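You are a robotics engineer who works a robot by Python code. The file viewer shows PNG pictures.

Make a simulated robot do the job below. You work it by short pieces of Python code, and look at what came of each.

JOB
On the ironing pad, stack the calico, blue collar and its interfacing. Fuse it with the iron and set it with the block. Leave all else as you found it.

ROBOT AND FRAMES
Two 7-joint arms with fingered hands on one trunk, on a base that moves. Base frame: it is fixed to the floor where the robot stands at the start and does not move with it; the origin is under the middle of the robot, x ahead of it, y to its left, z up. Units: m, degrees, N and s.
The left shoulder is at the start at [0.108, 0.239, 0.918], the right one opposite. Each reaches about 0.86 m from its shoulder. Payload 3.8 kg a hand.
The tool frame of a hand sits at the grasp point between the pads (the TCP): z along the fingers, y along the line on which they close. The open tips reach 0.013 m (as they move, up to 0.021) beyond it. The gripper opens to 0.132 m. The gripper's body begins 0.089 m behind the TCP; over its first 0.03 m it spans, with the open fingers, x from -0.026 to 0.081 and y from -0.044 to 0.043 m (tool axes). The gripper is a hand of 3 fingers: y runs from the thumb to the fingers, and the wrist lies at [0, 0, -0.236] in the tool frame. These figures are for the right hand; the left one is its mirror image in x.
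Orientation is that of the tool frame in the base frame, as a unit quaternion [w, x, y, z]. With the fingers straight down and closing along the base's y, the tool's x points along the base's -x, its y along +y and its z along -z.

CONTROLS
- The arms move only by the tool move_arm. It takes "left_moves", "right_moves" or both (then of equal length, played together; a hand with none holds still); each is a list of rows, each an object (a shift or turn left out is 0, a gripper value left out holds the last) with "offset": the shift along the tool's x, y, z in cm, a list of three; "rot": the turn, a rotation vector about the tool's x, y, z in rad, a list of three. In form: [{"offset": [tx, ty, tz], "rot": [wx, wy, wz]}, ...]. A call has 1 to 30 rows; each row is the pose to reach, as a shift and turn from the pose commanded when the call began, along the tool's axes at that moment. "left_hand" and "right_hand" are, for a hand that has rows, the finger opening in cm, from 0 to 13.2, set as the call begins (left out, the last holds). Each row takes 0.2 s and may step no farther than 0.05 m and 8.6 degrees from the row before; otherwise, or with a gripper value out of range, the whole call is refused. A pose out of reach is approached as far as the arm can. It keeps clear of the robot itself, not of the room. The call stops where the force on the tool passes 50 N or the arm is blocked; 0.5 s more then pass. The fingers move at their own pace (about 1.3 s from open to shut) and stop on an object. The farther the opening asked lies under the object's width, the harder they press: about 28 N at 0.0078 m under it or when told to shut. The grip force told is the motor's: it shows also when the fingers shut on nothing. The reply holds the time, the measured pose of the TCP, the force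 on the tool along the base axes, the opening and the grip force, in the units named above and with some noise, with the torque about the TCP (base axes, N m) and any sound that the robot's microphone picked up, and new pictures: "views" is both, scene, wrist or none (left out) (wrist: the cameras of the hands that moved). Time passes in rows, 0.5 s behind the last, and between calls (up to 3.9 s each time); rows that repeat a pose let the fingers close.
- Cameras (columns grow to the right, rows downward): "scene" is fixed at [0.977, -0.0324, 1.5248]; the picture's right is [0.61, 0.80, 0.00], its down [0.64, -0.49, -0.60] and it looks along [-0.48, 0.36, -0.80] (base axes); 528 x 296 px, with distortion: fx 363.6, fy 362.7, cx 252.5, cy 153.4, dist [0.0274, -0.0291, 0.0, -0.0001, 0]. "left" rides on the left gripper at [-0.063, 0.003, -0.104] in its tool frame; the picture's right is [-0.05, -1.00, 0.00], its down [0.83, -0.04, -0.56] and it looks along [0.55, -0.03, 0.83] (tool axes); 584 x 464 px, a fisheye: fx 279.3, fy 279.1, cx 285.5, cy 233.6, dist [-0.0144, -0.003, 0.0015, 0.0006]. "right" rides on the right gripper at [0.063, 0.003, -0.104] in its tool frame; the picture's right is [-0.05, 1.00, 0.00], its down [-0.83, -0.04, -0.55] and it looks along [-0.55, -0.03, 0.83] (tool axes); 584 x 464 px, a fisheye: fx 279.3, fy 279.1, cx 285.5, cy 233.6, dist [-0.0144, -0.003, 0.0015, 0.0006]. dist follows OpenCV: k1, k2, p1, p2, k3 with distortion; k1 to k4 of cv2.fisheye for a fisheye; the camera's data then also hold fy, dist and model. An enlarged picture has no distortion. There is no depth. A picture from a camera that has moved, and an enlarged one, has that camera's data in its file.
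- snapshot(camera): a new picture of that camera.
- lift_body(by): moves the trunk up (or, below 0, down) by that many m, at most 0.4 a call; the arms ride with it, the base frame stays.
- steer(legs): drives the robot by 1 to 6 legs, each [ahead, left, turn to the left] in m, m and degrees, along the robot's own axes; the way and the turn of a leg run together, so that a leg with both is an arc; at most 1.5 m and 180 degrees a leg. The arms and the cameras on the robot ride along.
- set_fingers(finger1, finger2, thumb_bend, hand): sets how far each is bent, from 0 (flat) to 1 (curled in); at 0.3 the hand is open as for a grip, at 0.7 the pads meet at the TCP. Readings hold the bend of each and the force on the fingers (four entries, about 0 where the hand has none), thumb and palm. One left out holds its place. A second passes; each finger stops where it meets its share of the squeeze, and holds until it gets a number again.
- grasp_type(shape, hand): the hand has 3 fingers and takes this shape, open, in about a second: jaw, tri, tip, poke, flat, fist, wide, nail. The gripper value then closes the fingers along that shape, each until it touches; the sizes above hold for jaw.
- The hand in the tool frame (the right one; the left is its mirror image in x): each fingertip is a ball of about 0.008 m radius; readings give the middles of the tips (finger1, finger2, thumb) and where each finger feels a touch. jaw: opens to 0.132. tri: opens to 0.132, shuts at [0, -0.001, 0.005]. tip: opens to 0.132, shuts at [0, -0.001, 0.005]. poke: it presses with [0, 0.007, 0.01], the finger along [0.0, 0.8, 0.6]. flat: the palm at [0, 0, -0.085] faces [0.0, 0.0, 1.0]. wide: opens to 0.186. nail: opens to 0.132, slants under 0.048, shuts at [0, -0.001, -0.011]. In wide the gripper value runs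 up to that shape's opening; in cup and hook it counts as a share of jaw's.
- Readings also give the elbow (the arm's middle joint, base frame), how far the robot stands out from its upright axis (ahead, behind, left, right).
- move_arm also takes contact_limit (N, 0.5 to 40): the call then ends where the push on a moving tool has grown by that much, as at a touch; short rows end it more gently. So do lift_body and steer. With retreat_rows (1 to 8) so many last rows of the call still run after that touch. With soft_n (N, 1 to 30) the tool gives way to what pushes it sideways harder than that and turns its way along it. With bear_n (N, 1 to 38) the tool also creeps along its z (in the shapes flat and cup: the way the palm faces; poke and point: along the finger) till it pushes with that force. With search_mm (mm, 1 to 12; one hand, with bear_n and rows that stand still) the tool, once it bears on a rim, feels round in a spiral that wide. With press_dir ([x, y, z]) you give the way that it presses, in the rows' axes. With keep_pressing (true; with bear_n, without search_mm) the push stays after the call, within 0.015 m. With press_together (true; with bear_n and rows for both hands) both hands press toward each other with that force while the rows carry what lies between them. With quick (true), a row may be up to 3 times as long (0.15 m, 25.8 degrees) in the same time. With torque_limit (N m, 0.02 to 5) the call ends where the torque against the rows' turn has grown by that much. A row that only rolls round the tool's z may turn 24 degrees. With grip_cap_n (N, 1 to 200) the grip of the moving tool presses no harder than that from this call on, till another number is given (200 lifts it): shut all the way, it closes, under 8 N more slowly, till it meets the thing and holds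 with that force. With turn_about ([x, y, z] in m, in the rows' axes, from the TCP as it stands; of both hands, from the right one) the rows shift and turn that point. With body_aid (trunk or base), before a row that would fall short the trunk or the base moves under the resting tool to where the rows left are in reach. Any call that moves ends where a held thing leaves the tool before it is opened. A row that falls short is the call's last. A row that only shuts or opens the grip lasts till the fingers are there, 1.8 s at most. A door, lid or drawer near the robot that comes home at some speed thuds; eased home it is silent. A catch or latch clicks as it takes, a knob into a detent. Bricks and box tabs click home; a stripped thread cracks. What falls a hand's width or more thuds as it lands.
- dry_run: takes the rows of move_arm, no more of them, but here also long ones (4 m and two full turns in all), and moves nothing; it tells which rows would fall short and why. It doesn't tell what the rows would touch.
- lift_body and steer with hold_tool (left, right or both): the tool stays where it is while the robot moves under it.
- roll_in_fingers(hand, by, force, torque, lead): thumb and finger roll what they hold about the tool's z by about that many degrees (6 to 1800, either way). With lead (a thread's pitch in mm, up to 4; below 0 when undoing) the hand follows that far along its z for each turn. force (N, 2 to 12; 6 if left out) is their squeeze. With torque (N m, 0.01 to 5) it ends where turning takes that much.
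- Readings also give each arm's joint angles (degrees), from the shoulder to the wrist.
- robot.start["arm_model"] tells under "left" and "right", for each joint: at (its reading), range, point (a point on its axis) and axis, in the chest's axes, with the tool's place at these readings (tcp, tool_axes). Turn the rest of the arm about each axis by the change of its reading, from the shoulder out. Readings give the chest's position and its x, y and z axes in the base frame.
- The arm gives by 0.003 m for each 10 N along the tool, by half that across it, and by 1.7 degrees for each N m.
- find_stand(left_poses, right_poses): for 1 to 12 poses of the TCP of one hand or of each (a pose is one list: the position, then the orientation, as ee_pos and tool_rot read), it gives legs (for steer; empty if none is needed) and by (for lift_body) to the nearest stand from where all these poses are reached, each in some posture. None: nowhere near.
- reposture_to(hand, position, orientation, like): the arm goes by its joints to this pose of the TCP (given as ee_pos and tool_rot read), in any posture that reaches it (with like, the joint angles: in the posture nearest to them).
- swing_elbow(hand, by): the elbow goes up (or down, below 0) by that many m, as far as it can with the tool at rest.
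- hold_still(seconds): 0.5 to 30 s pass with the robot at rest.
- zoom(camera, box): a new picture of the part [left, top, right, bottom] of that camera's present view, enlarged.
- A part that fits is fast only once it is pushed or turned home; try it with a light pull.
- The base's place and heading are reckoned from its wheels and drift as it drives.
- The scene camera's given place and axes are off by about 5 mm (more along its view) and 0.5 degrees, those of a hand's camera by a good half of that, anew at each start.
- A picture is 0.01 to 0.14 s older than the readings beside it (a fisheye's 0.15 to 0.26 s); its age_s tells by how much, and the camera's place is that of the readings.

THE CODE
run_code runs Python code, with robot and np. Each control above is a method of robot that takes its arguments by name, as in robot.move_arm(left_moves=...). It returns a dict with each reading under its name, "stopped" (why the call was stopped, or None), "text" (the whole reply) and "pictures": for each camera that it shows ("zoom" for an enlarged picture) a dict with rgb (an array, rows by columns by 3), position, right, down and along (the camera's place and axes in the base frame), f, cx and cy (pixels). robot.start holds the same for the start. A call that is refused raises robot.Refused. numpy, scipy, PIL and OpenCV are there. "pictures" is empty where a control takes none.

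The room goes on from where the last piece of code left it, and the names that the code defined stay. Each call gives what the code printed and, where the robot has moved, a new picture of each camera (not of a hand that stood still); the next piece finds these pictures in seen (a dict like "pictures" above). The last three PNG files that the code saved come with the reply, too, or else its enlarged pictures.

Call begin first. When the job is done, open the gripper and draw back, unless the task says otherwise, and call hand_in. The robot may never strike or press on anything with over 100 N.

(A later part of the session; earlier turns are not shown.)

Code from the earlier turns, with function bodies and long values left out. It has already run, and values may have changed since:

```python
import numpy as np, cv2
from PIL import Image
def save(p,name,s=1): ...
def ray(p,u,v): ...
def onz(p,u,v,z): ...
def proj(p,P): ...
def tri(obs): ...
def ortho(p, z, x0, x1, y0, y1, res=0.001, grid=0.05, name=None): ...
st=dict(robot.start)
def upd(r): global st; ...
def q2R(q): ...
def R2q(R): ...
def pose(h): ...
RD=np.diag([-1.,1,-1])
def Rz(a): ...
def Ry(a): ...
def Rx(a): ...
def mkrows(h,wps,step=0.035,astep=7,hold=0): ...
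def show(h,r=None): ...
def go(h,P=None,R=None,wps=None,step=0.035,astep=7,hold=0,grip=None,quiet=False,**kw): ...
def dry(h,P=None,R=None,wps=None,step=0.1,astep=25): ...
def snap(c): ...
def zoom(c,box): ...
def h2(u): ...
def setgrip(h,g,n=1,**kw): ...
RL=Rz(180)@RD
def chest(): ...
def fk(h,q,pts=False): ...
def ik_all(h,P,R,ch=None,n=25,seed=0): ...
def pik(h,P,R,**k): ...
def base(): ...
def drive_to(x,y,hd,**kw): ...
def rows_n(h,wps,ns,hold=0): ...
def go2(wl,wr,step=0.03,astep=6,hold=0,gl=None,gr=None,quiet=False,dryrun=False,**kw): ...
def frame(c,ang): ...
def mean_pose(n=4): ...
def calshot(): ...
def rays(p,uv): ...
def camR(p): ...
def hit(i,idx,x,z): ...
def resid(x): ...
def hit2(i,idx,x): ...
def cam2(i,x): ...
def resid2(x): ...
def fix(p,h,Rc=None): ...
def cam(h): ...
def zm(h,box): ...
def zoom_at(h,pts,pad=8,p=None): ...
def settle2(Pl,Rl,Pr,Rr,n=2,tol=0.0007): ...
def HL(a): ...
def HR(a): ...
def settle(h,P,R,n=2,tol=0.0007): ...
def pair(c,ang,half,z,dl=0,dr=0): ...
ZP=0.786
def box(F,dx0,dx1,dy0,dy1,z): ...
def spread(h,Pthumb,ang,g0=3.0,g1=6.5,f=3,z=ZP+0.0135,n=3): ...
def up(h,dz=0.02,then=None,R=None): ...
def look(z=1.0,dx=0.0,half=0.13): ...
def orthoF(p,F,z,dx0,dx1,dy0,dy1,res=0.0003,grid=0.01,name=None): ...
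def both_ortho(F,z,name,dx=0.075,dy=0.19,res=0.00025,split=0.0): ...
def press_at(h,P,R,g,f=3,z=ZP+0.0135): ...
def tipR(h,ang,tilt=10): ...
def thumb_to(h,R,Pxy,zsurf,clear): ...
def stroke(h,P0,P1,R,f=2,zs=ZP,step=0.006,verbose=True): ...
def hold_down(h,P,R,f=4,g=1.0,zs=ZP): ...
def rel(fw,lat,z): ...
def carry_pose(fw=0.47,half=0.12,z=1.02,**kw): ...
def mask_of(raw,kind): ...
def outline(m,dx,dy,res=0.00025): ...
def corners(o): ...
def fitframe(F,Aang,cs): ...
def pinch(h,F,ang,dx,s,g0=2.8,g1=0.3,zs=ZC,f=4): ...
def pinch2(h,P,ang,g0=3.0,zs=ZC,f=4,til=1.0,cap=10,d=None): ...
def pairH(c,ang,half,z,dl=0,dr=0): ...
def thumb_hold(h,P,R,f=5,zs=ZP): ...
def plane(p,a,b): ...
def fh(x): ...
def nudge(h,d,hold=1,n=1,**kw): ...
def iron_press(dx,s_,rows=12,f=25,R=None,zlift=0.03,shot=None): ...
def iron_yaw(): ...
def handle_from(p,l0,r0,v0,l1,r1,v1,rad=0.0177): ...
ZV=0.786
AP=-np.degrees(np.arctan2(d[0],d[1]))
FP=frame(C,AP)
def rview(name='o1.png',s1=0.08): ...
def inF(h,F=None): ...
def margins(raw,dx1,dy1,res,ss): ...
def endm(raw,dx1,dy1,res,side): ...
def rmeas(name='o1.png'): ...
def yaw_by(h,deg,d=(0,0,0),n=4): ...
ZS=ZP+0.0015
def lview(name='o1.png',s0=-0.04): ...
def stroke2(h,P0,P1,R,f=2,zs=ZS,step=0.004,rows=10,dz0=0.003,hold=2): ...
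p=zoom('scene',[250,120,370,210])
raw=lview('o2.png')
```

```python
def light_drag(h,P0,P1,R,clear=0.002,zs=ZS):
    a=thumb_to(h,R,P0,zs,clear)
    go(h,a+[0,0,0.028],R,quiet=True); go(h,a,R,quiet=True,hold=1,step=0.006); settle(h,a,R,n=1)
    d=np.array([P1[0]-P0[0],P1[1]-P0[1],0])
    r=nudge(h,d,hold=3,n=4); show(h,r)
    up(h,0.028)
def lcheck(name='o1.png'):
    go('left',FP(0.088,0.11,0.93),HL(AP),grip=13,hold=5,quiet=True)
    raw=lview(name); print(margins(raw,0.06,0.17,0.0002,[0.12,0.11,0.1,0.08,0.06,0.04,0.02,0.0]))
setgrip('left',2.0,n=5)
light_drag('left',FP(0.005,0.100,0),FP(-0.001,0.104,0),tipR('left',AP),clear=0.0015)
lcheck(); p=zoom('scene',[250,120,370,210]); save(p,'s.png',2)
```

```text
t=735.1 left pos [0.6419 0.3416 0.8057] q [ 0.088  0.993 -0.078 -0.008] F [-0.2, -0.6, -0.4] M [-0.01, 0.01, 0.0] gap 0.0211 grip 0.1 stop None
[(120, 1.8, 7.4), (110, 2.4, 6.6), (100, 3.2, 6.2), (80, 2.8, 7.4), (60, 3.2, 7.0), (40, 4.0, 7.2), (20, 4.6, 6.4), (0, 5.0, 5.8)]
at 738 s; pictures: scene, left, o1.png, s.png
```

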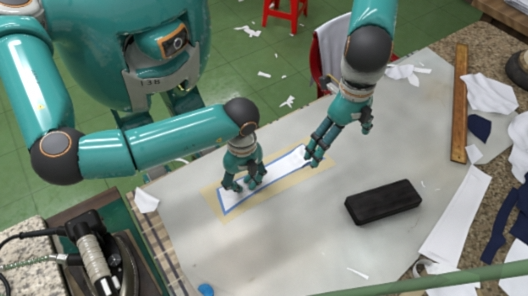

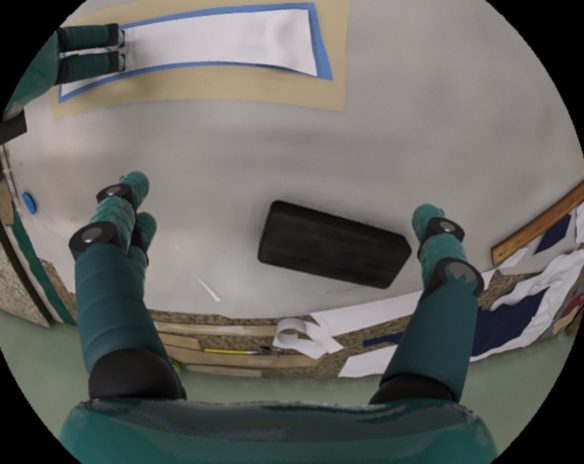

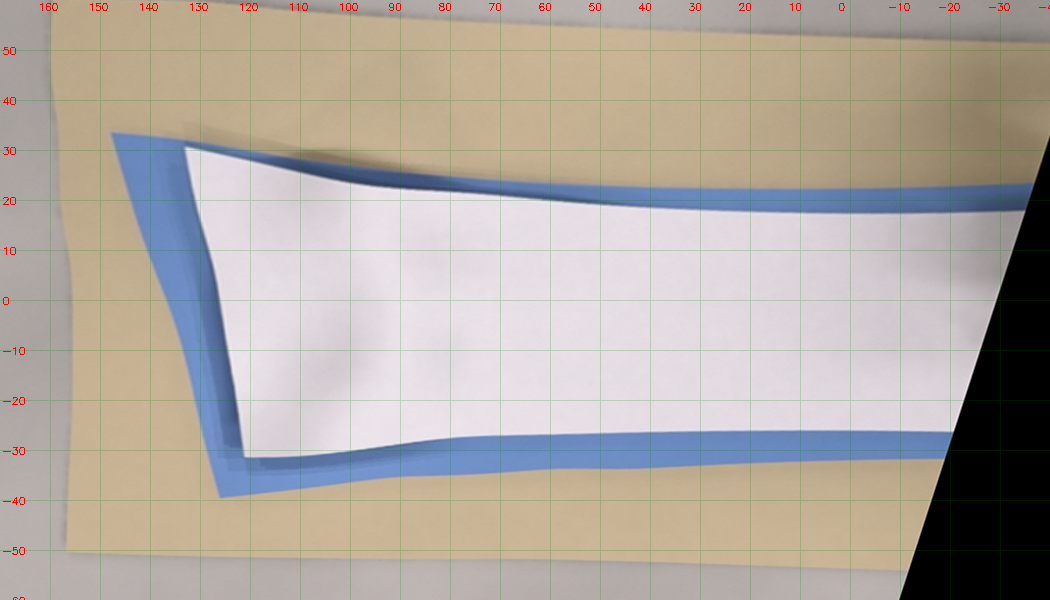

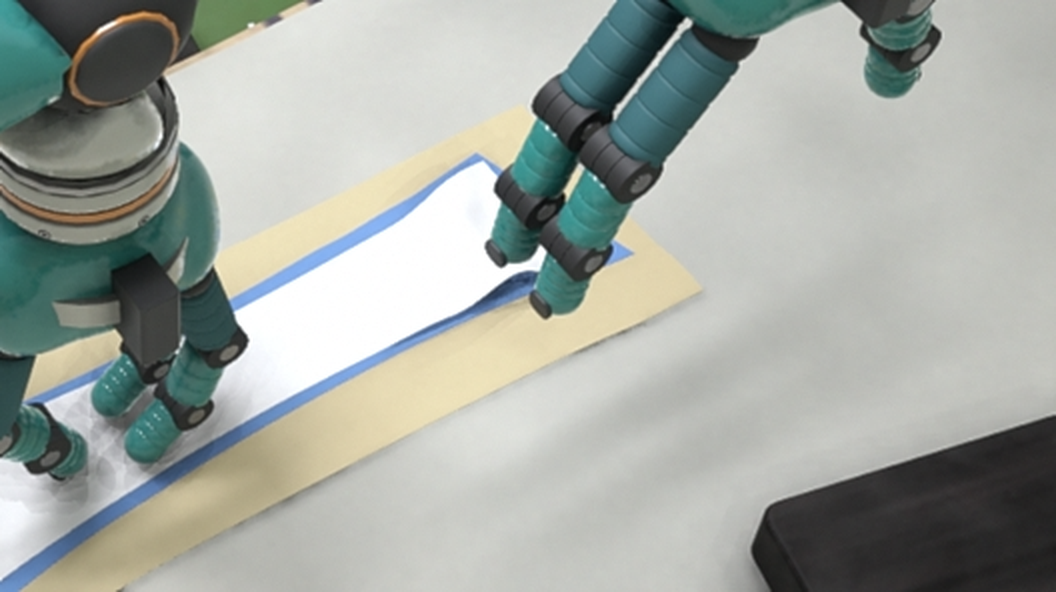

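```python
setgrip('left',2.0,n=5)
stroke2('left',FP(0.022,0.1405,0),FP(0.0275,0.1405,0),tipR('left',AP,18),f=1.5,rows=6,step=0.002)
lcheck(); p=zoom('scene',[250,120,370,210]); save(p,'s.png',2)
```

```text
t=746.0 left pos [0.6701 0.3742 0.8064] q [ 0.154  0.985 -0.075 -0.012] F [-0.6, 0.7, 1.1] M [0.05, -0.02, -0.02] gap 0.0211 grip 0.1 stop None
t=747.1 left pos [0.6771 0.3745 0.8064] q [ 0.153  0.985 -0.075 -0.012] F [0.4, -0.1, 1.7] M [0.01, 0.02, -0.03] gap 0.0192 grip 0.1 stop None
[(120, 5.4, 3.8), (110, 5.6, 3.4), (100, 5.8, 3.8), (80, 4.6, 5.8), (60, 4.4, 6.0), (40, 4.4, 6.6), (20, 4.6, 6.4), (0, 4.8, 6.0)]
at 751 s; pictures: scene, o1.png, s.png
```

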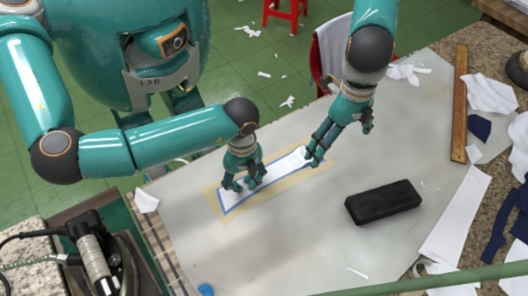

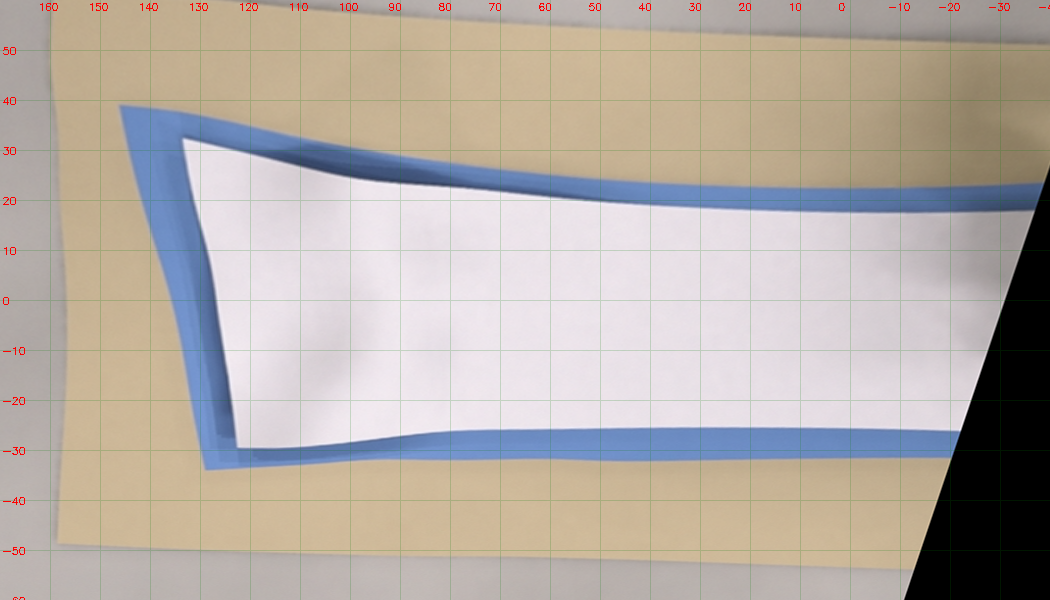

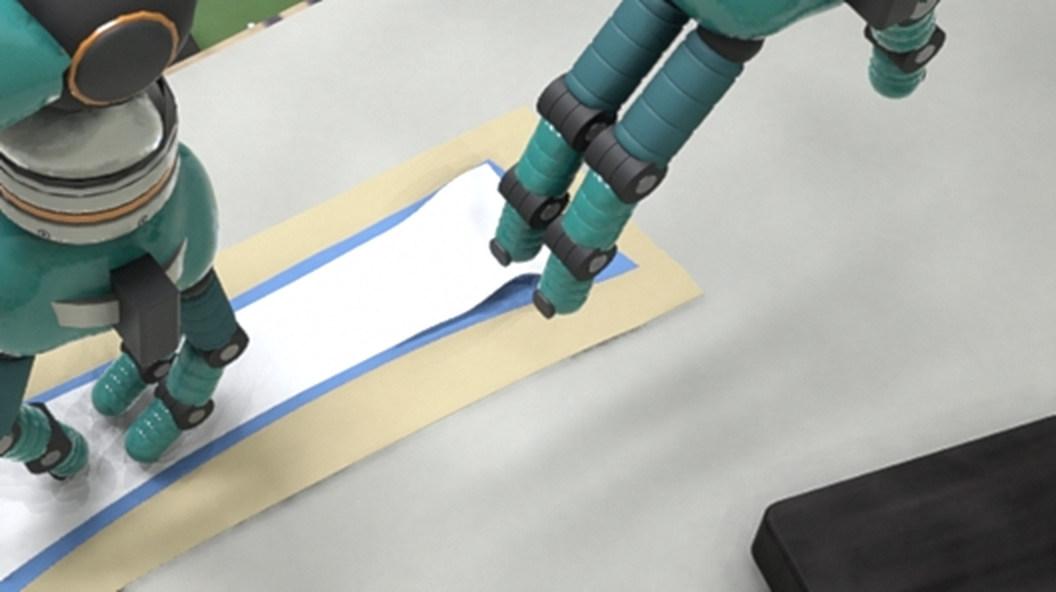

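```python
up('right',0.04)
look(0.98,0.03,0.11)
raw,zl,zr=both_ortho(FP,ZV,'o1.png')
print(margins(raw,0.075,0.19,0.00025,[0.12,0.1,0.07,0.04,0.01,-0.02,-0.05,-0.08,-0.11]))
p=zoom('scene',[190,120,370,240]); save(p,'s.png',2)
```

```text
[(120, 5.0, 6.2), (100, 3.0, 6.0), (70, 3.8, 6.0), (40, 4.2, 6.8), (10, 4.8, 6.2), (-20, 5.2, 5.0), (-50, 5.8, 4.5), (-80, 6.2, 4.0), (-110, 7.2, 2.5)]
at 754 s; pictures: scene, right, left, o1.png, s.png
```

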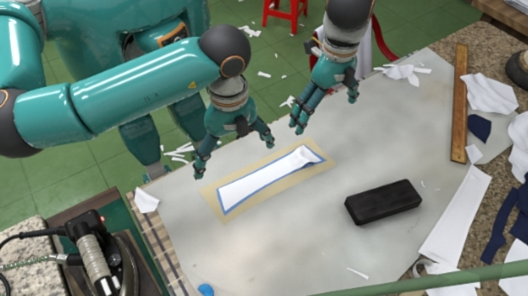

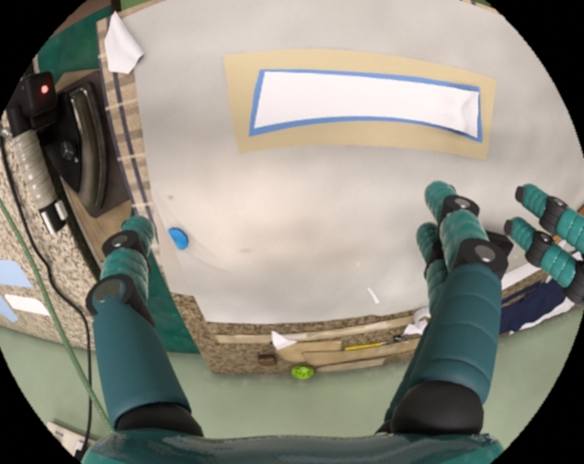

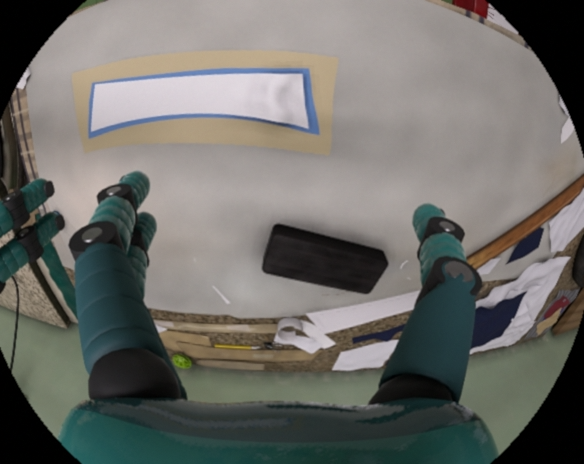

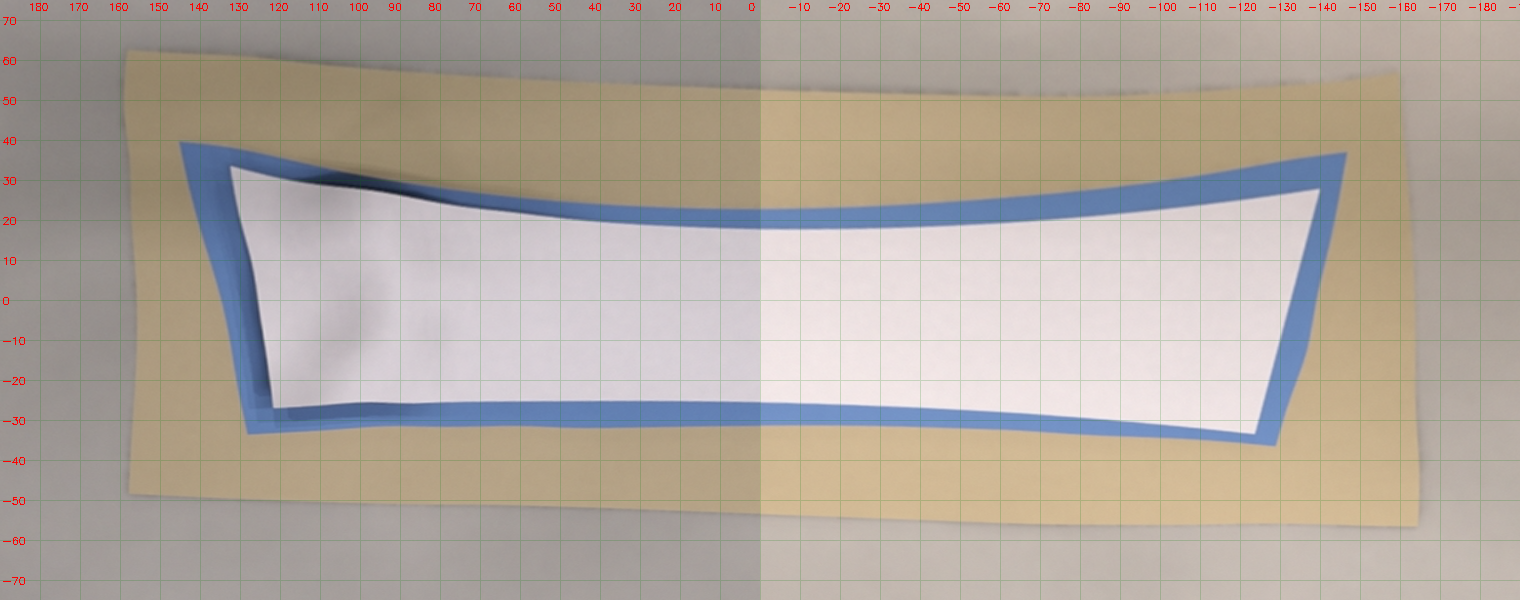

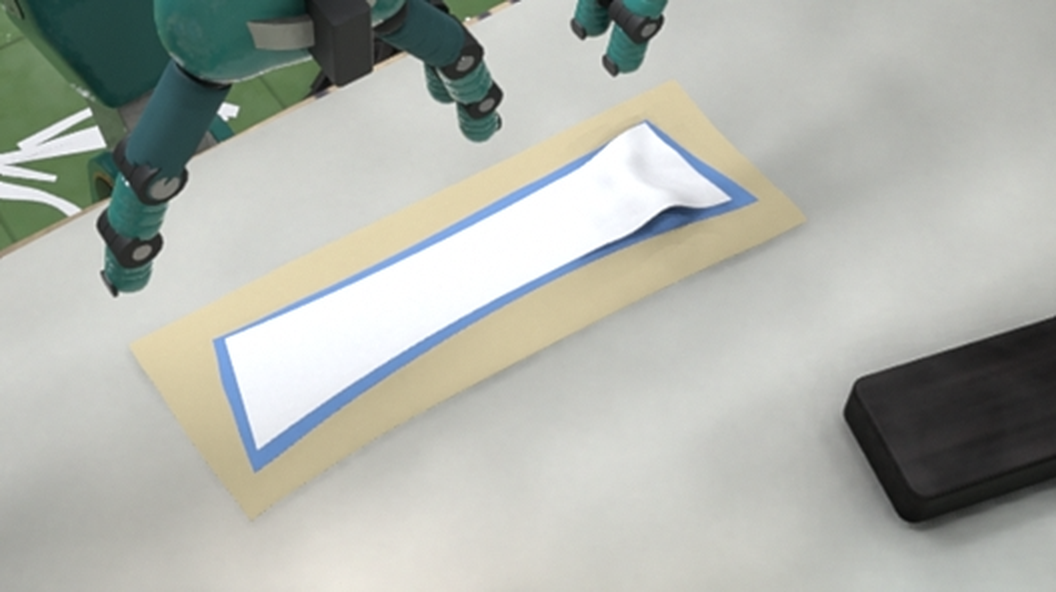

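```python
print(RL, RD)
print(base())
```

```text
[[ 1.0000000e+00 -1.2246468e-16  0.0000000e+00]
 [-1.2246468e-16 -1.0000000e+00  0.0000000e+00]
 [ 0.0000000e+00  0.0000000e+00 -1.0000000e+00]] [[-1.  0.  0.]
 [ 0.  1.  0.]
 [ 0.  0. -1.]]
[ 0.1693  0.2156 -7.4   ]
at 754 s; pictures: none, as the robot has not moved
```

```python
FB0=frame((0.85,0.405),-22)
go('left',np.array([0.79,0.40,0.96]),HL(-15),hold=4,quiet=True)
zb1=zoom_at('left',box(FB0,-0.06,0.06,-0.11,0.11,0.80),pad=4); save(zb1,'b1.png',1)
go('left',np.array([0.83,0.27,0.96]),HL(-15),hold=4,quiet=True) if np.linalg.norm(pose('right')[0]-[0.83,0.27,0.96])>0.2 else None
print(pose('left')[0],pose('right')[0])
zb2=zoom_at('left',box(FB0,-0.06,0.06,-0.11,0.11,0.80),pad=4); save(zb2,'b2.png',1)
zb3=zoom('scene',[330,165,440,240]); save(zb3,'b3.png',1)
print(zb1['rgb'].shape,zb2['rgb'].shape,zb3['rgb'].shape)
```

```text
[0.8287 0.2708 0.9602] [0.6424 0.1452 0.9817]
(584, 584, 3) (584, 584, 3) (296, 528, 3)
at 758 s; pictures: scene, left, b1.png, b2.png, b3.png
```

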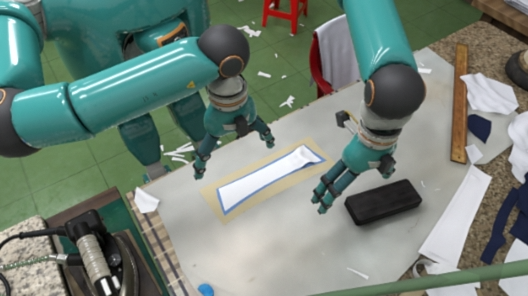

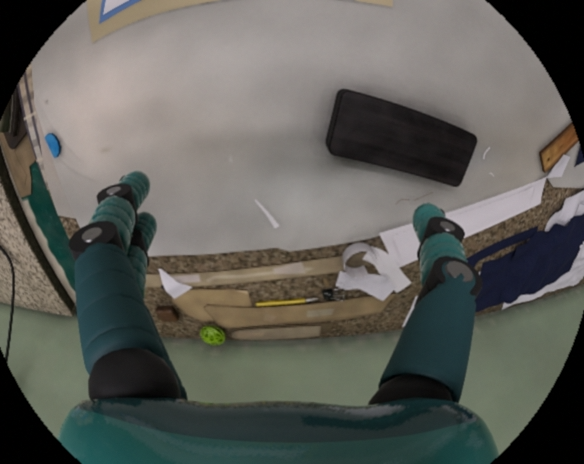

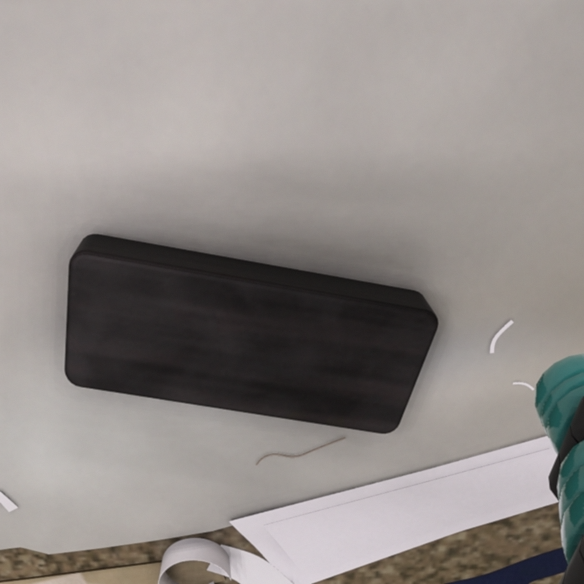

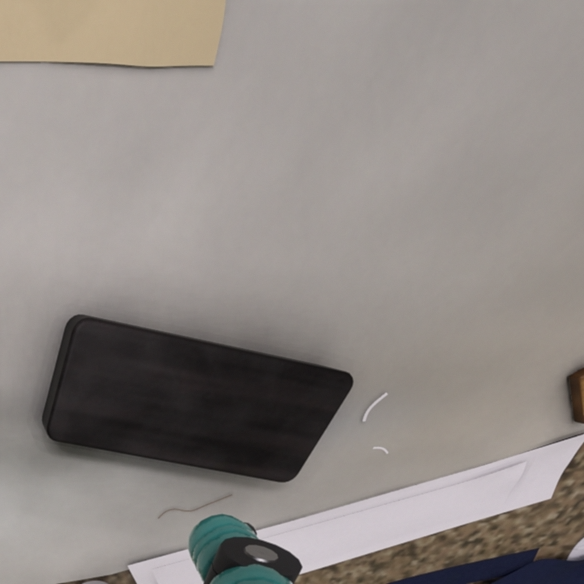

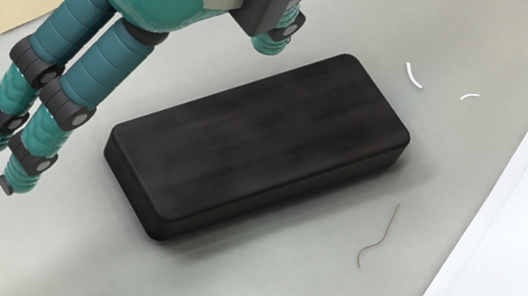

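```python
from scipy.optimize import least_squares
def sil(p,thr=85,seed=None):
    g=cv2.GaussianBlur(p['rgb'],(0,0),1).astype(float); m=((g.max(2)<thr)&(np.abs(g[...,1]-g[...,0])<14)&(g[...,2]-g[...,0]<16)).astype(np.uint8)
    m=cv2.morphologyEx(m,cv2.MORPH_OPEN,np.ones((5,5),np.uint8))
    n,lab,s_,c=cv2.connectedComponentsWithStats(m); k=1+np.argmax(s_[1:,4]) if seed is None else lab[int(seed[1]),int(seed[0])]
    cs,_=cv2.findContours((lab==k).astype(np.uint8),cv2.RETR_EXTERNAL,cv2.CHAIN_APPROX_NONE); return max(cs,key=len)[:,0,:].astype(float)
def boxpts(q,z0=ZP):
    cx,cy,a,L,W,H,r=q; F=frame((cx,cy),a); P=[]
    for sx in(-1,1):
        for sy in(-1,1):
            for t in np.linspace(0,np.pi/2,6):
                for z in(z0,z0+H): P.append(F(sx*(W/2-r+r*np.cos(t)),sy*(L/2-r+r*np.sin(t)),z))
    return np.array(P)
TH=np.linspace(0,2*np.pi,180,endpoint=False); DIRS=np.stack([np.cos(TH),np.sin(TH)])
def fitblock(views,q0,fixed=None,z0=ZP):
    S=[(sil(p,seed=proj(p,[q0[0],q0[1],z0+0.02]))@DIRS).max(0) for p in views]
    def res(x):
        q=np.r_[x,fixed] if fixed is not None else x
        P=boxpts(q,z0); return np.concatenate([(proj(p,P)@DIRS).max(0)-s_ for p,s_ in zip(views,S)])
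    x0=q0[:3] if fixed is not None else q0
    r=least_squares(res,x0,x_scale=[.01,.01,5,.01,.01,.01,.01][:len(x0)],loss='soft_l1'); return r.x,np.sqrt(np.mean(res(r.x)**2))
QB,e=fitblock([zb1,zb2],[0.85,0.405,-22,0.165,0.065,0.025,0.008]); print(np.round(QB,4),e)
```

```text
[ 8.59300e-01  3.94500e-01 -2.21101e+01  1.64800e-01  6.87000e-02
  2.18000e-02  9.70000e-03] 1.560177452038004
at 758 s; pictures: none, as the robot has not moved
```

```python
FB=frame(QB[:2],QB[2]); AB=QB[2]
for sg in (90,-90):
    print('==',sg)
    dry('left',wps=[(FB(0,0,0.93),HL(AB+sg)),(FB(0,0,0.803),None),(FB(0,0,0.88),None),(FP(0,0.065,0.88),HL(AP+sg)),(FP(0,0.065,0.803),None),(FP(0,0.065,0.86),None),(FP(0,-0.065,0.86),None),(FP(0,-0.065,0.803),None)])
print({k:v for k,v in st.items() if 'joint' in k})
am=robot.start['arm_model']['left']; print([(j.get('range')) for j in am['joints']] if 'joints' in am else am.keys())
```

```text
== 90
left hand would fall short: row 14, 15 (row 14: the arm would meet the other arm; short by 0.046 m and 0.0 degrees; the last pose is in reach with the trunk moved by 0.05 m; with body_aid the robot looks for a place from which the rows are in reach)
left fingertips at the last pose, as now bent (base frame): [[0.691, 0.169, 0.8], [0.695, 0.193, 0.8], [0.548, 0.204, 0.799]]
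== -90
left hand would fall short: row 5, 6, 7, 14, 15 (row 5: joint 7 at its end (1 is at the shoulder); short by 0.056 m and 2.0 degrees; the last pose is in reach with the trunk moved by 0.05 m; with body_aid the robot looks for a place from which the rows are in reach)
left fingertips at the last pose, as now bent (base frame): [[0.551, 0.215, 0.799], [0.547, 0.192, 0.799], [0.694, 0.181, 0.799]]
{'left_joint angles': [119.1, 38.8, -97.7, 48.3, 113.9, -84.6, -65.8], 'right_joint angles': [107.4, 38.3, -63.3, 92.4, 93.2, -99.7, -10.9], "right joints allow a turn about the tool's z of": [180.0, -160.0], "left joints allow a turn about the tool's z of": [100.0, -250.0]}
dict_keys(['at', 'range', 'point', 'axis', 'slides', 'tcp', 'tool_axes'])
at 758 s; pictures: scene
```

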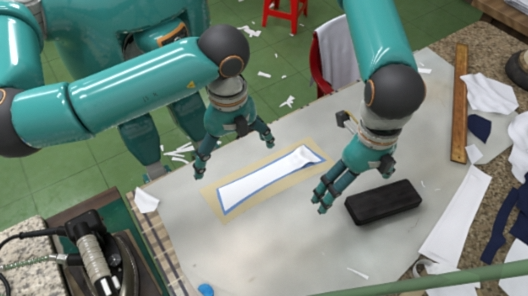

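```python
FI0=frame((0.573,-0.151),-5.8)
go('right',FI0(0.03,0.05,1.0),HR(-5.8),hold=4,quiet=True)
zi1=zoom_at('right',box(FI0,-0.10,0.14,-0.06,0.06,0.8425),pad=4)
go('right',FI0(0.03,-0.04,1.0),HR(-5.8),hold=4,quiet=True)
zi2=zoom_at('right',box(FI0,-0.10,0.14,-0.06,0.06,0.8425),pad=4)
a,_=orthoF(zi1,FI0,0.8425,-0.11,0.15,-0.07,0.07,0.0003); b,_=orthoF(zi2,FI0,0.8425,-0.11,0.15,-0.07,0.07,0.0003)
Image.fromarray(np.hstack([a,b])).save('o1.png')
go('left',FB(0,0,0.93),HL(AB+90),hold=3)
print(st['left_joint angles'],st['right_joint angles'])
```

```text
t=764.9 left pos [0.8596 0.3959 0.93  ] q [0.004 0.829 0.559 0.001] F [-0.5, 0.4, -0.4] M [0.01, -0.02, -0.04] gap 0.1288 grip 0.0 stop None
[116.3, 48.5, -105.4, 46.6, 118.1, -80.0, 3.3] [89.5, 86.3, -53.7, 100.7, 100.3, -99.0, -53.7]
at 765 s; pictures: scene, right, left, o1.png
```

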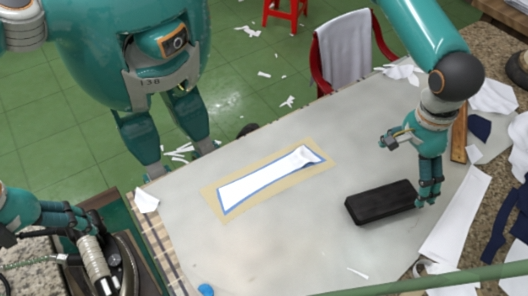

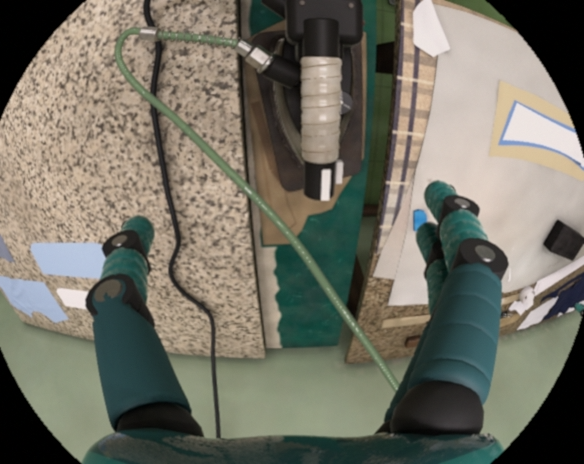

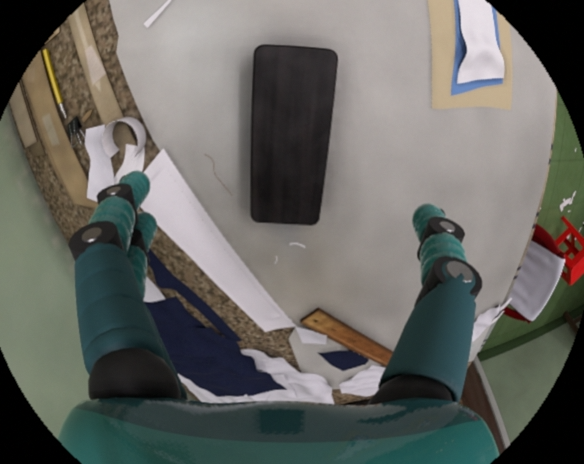

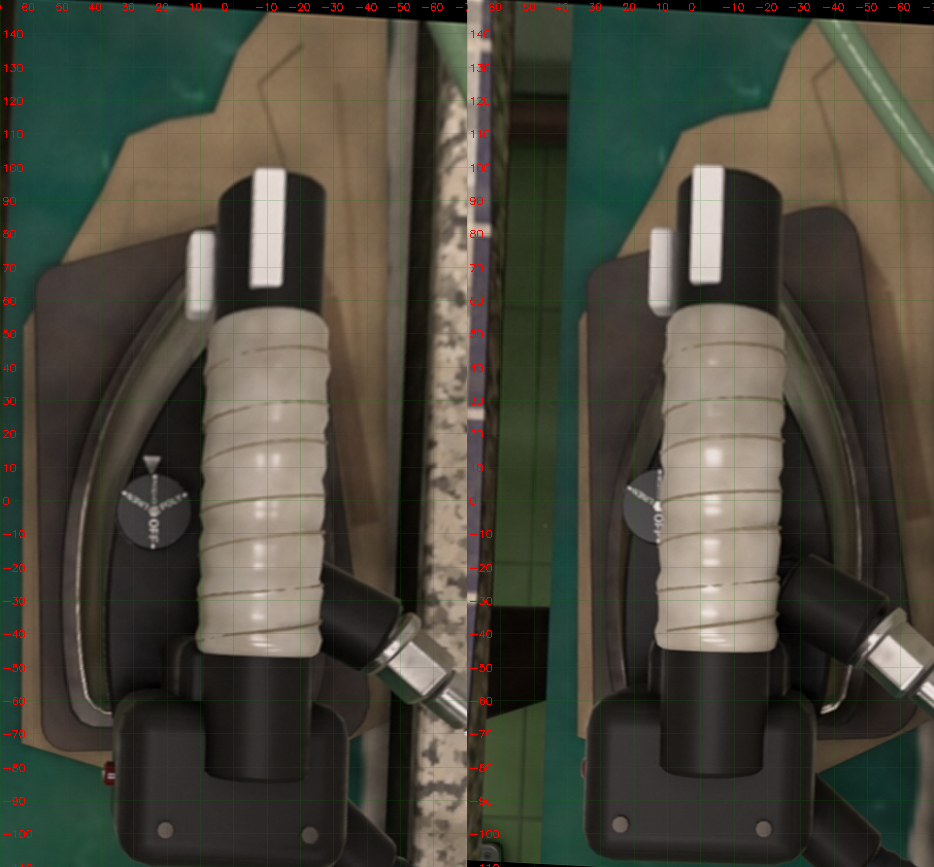

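```python
FI=frame(FI0(-0.015,-0.0077,0)[:2],-6.9); AI=-6.9; print(FI(0,0,0))
print([k for k in st.keys()])
for g in (10,8.5,7,6.2):
    r=setgrip('left',g,n=3); print(g,[ (k,st[k]) for k in st if k.startswith('left') and ('tip' in k)], pose('left')[0])
print(r['text'])
```

```text
[ 0.55729866 -0.15714474  0.        ]
['stopped', 'text', 'clock', 'left_ee_pos', 'left_tool_rot', 'left_ft_force', 'left_moment', 'left_finger_gap', 'left_grasp_force', 'left_shape', 'left_bend', 'left_finger forces', 'left_fingertips', 'left_joint angles', 'left_elbow', 'right_ee_pos', 'right_tool_rot', 'right_ft_force', 'right_moment', 'right_finger_gap', 'right_grasp_force', 'right_shape', 'right_bend', 'right_finger forces', 'right_fingertips', 'right_joint angles', 'right_elbow', 'trunk travel left (down, up)', 'robot x, y, heading', 'stands out', 'chest position', 'chest axes', 'pictures', 'arm_model', "right joints allow a turn about the tool's z of", 'left_mean force', 'right_mean force', "left joints allow a turn about the tool's z of", 'stopped in row 13 (right hand)', 'stopped in row 11 (left hand)', 'left_touch', 'stopped in row 3 (left hand)', 'right_touch', 'left_still pressing with', 'right_still pressing with', 'stopped in row 4 (right hand)', 'stops so far', 'stopped in leg 1']
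10 [('left_fingertips', [[-0.012, 0.0574, 0.005], [0.0115, 0.0581, 0.005], [0.0001, -0.0578, 0.0044]])] [0.8596 0.3957 0.9301]
8.5 [('left_fingertips', [[-0.012, 0.0502, 0.0048], [0.0128, 0.0508, 0.0053], [-0.0004, -0.0515, 0.0039]])] [0.8596 0.3957 0.9301]
7 [('left_fingertips', [[-0.0119, 0.0428, 0.0051], [0.0124, 0.0432, 0.005], [-0.0002, -0.0441, 0.0038]])] [0.8596 0.3957 0.9301]
6.2 [('left_fingertips', [[-0.0124, 0.0387, 0.0059], [0.012, 0.0387, 0.0061], [-0.0003, -0.0391, 0.0043]])] [0.8596 0.3957 0.9301]
clock: 770.5
left_ee_pos: [0.8596, 0.3957, 0.9301]
left_tool_rot: [0.005, 0.83, 0.558, 0.001]
left_ft_force: [0.6, 0.2, 1.1]
left_mean force: [0.25, 0.14, -0.11]
left_moment: [0.0, -0.01, -0.02]
left_finger_gap: 0.0611
left_grasp_force: 0.1
left_shape: jaw
left_bend: [0.51, 0.51, 0.51]
left_finger forces: [0.0, 0.0, 0.1, 0.0, 0.0, 0.0]
left_fingertips: [[-0.0124, 0.0387, 0.0059], [0.012, 0.0387, 0.0061], [-0.0003, -0.0391, 0.0043]]
left_joint angles: [116.3, 48.5, -105.4, 46.6, 118.1, -80.0, 3.3]
left_elbow: [0.5778, 0.5017, 1.201]
right_ee_pos: [0.5997, -0.1952, 0.9993]
right_tool_rot: [-0.001, 0.05, 0.999, 0.004]
right_ft_force: [0.0, 0.2, -0.6]
right_mean force: [0.17, 0.18, 0.18]
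right_moment: [0.01, 0.02, -0.03]
right_finger_gap: 0.1291
right_grasp_force: 0.1
right_shape: jaw
right_bend: [0.31, 0.31, 0.31]
right_finger forces: [0.0, 0.1, 0.0, 0.0, 0.0, 0.0]
right_fingertips: [[0.012, 0.0728, 0.0047], [-0.0122, 0.0729, 0.0051], [0.0001, -0.075, 0.0047]]
right_joint angles: [89.6, 86.3, -53.7, 100.7, 100.3, -99.0, -53.7]
right_elbow: [0.3314, -0.3194, 1.1832]
left joints allow a turn about the tool's z of: [170.0, -180.0]
trunk travel left (down, up): [-0.427, 0.054]
robot x, y, heading: [0.1693, 0.2156, -7.4]
stands out: [0.733, 0.28, 0.41, 0.58]
chest position: [0.1925, 0.2145, 1.1293]
chest axes: [[0.9324, -0.1227, -0.3401], [0.1304, 0.9915, 0.0], [0.3372, -0.0444, 0.9404]]
stops so far: 1
at 771 s; pictures: scene, left
```

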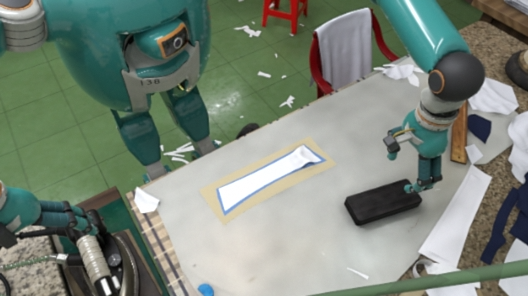

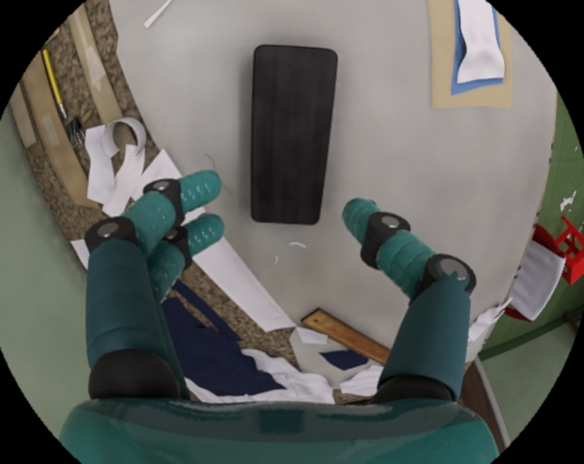

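```python
setgrip('left',9.5,n=4)
zb4=zoom_at('left',box(FB,-0.05,0.05,-0.10,0.10,0.80),pad=4)
QB2,e=fitblock([zb1,zb2,zb4],list(QB)); print(np.round(QB2,4),e)
QB=QB2; FB=frame(QB[:2],QB[2]); AB=QB[2]
go('left',FB(0,0,0.84),HL(AB+90),hold=1,quiet=True)
go('left',FB(0,0,0.8035),HL(AB+90),step=0.008,hold=1,contact_limit=5); settle('left',FB(0,0,0.8035),HL(AB+90),n=1); show('left')
```

```text
[ 8.57100e-01  3.94700e-01 -2.24631e+01  1.61500e-01  6.55000e-02
  2.61000e-02  8.20000e-03] 2.311298282117399
t=775.4 left pos [0.8555 0.3958 0.8039] q [0.005 0.832 0.555 0.003] F [0.0, -1.1, 0.4] M [0.01, 0.01, -0.02] gap 0.0924 grip 0.0 stop None
t=775.8 left pos [0.8588 0.3945 0.8036] q [0.006 0.832 0.555 0.002] F [0.7, -1.3, -0.7] M [0.02, -0.01, 0.0] gap 0.0924 grip 0.1 stop None
at 776 s; pictures: scene, left, 866_zoom.png
```

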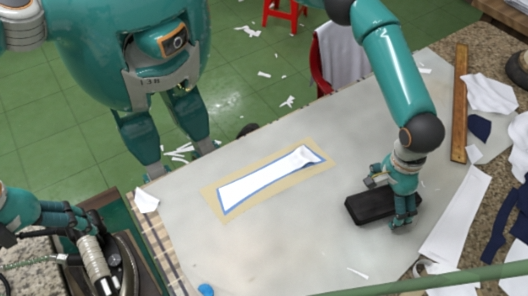

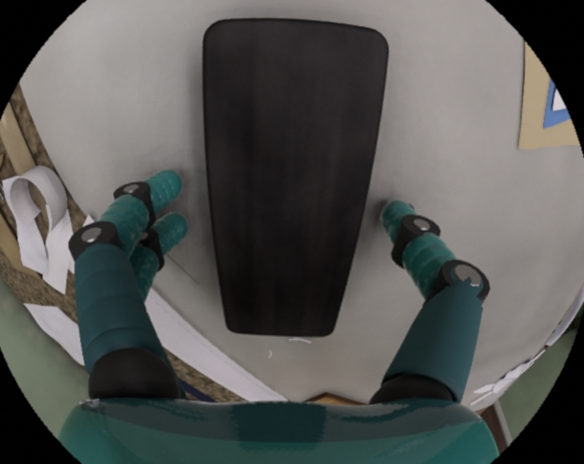

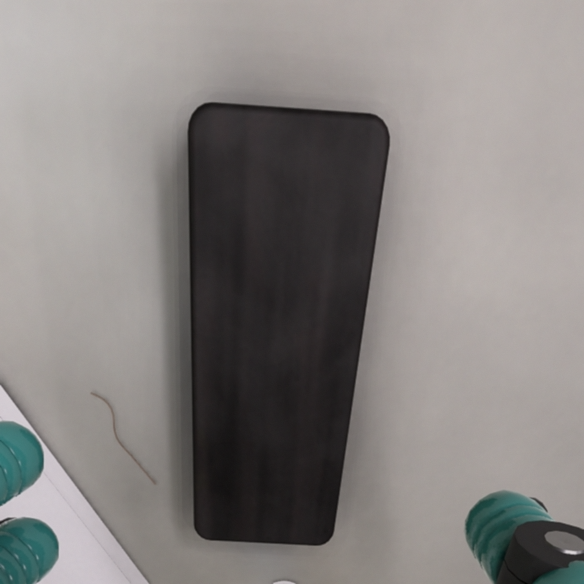

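```python
pc=cam('left'); q,e=fitblock([pc],list(QB),fixed=QB[3:]); print(np.round(q,4),e)
Fq=frame(q[:2],q[2]); P=Fq(0,0,0.8035)
go('left',P,HL(q[2]+90),hold=2,quiet=True); show('left')
r=setgrip('left',5.5,n=7,grip_cap_n=200); show('left',r); print(st['left_fingertips'],st['left_finger forces'])
BLK_HOME=pose('left')
r=nudge('left',[0,0,0.03],n=4,hold=4); show('left',r); print(st['left_mean force'],st['left_fingertips'])
save(zoom('scene',[320,130,450,240]),'s.png',2)
```

```text
[  0.8563   0.3931 -22.6159] 21.415439502473102
t=776.5 left pos [0.8564 0.3935 0.8035] q [0.005 0.832 0.555 0.003] F [-0.6, -0.7, -0.9] M [0.01, 0.0, 0.0] gap 0.0924 grip 0.1 stop None
t=779.1 left pos [0.8563 0.3936 0.8032] q [0.005 0.832 0.555 0.003] F [0.8, -0.6, 0.3] M [0.0, -0.04, 0.01] gap 0.0599 grip 17.1 stop None
[[-0.0121, 0.0369, 0.005], [0.0117, 0.0366, 0.0053], [-0.0002, -0.0399, 0.0038]] [9.7, 9.3, 0.0, 0.1, 18.9, 0.0]
t=780.8 left pos [0.8555 0.3916 0.8317] q [0.006 0.832 0.555 0.002] F [0.3, -0.4, -3.1] M [0.01, -0.03, -0.04] gap 0.0599 grip 17.8 stop None
[-0.05, 0.08, -3.22] [[-0.0121, 0.0369, 0.005], [0.0117, 0.0366, 0.0053], [-0.0002, -0.0399, 0.0038]]
at 781 s; pictures: scene, left, s.png
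```

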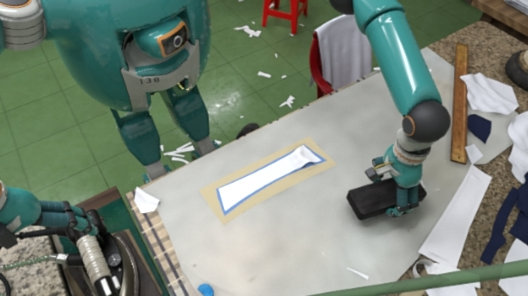

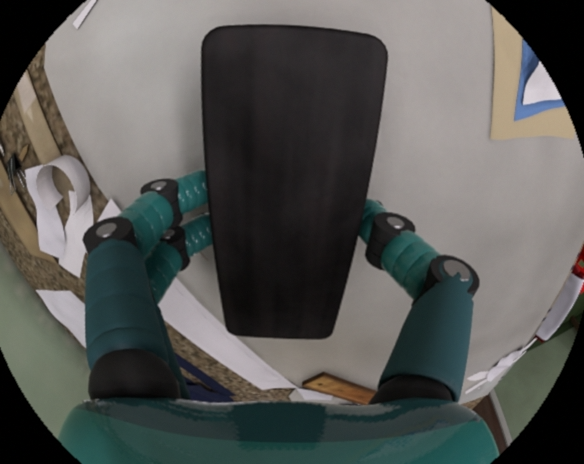

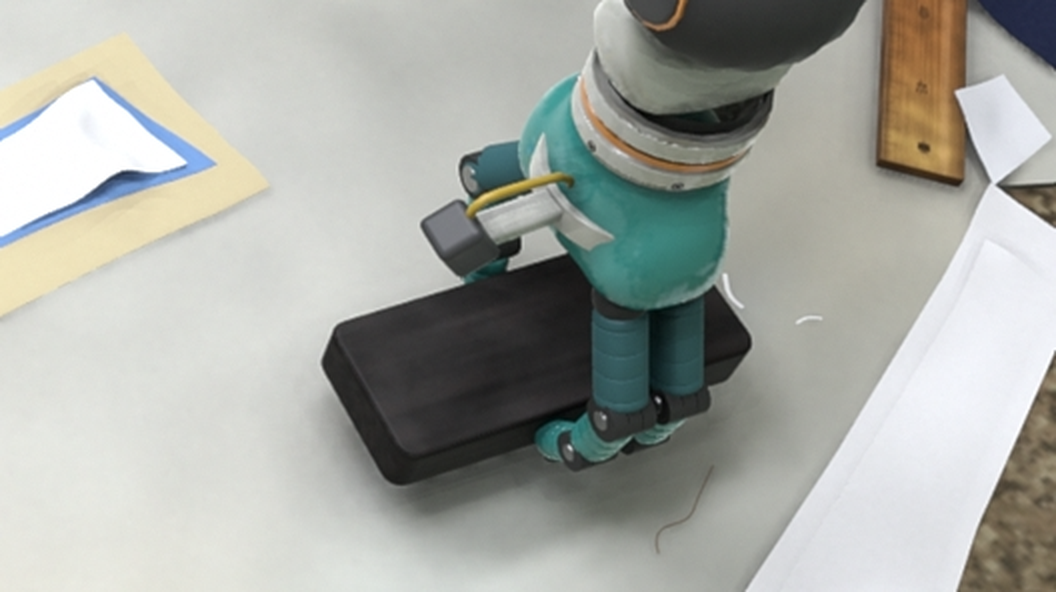

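```python
r=setgrip('left',5.0,n=4); show('left',r)
RBk=HL(AP+90)
LWAIT=FP(0.03,0.34,0.885)
go('left',wps=[(FB(0,0,0.885),None),(LWAIT,RBk)],step=0.025,hold=2)
RI=Rz(AI)@RD
go('right',FI(0,0,0.92),RI,grip=6.0,hold=4,quiet=True)
go('right',FI(0,0,0.875),RI,step=0.015,hold=2,quiet=True); settle('right',FI(0,0,0.875),RI,n=1); show('right')
save(cam('right'),'r.png',2); save(zoom('scene',[0,180,170,296]),'s.png',2)
```

```text
t=781.8 left pos [0.8554 0.3915 0.8314] q [0.006 0.832 0.555 0.002] F [-0.9, -0.2, -3.7] M [0.01, 0.01, 0.01] gap 0.0592 grip 28.0 stop None
t=785.0 left pos [0.7118 0.5914 0.8862] q [0.003 0.76  0.649 0.005] F [0.4, 0.6, -2.7] M [-0.03, -0.01, -0.01] gap 0.0591 grip 28.0 stop None
t=788.6 right pos [ 0.5582 -0.159   0.8756] q [0.    0.06  0.998 0.001] F [0.5, -0.7, 0.1] M [0.01, -0.01, 0.0] gap 0.0591 grip 0.1 stop None
at 789 s; pictures: scene, right, left, r.png, s.png
```

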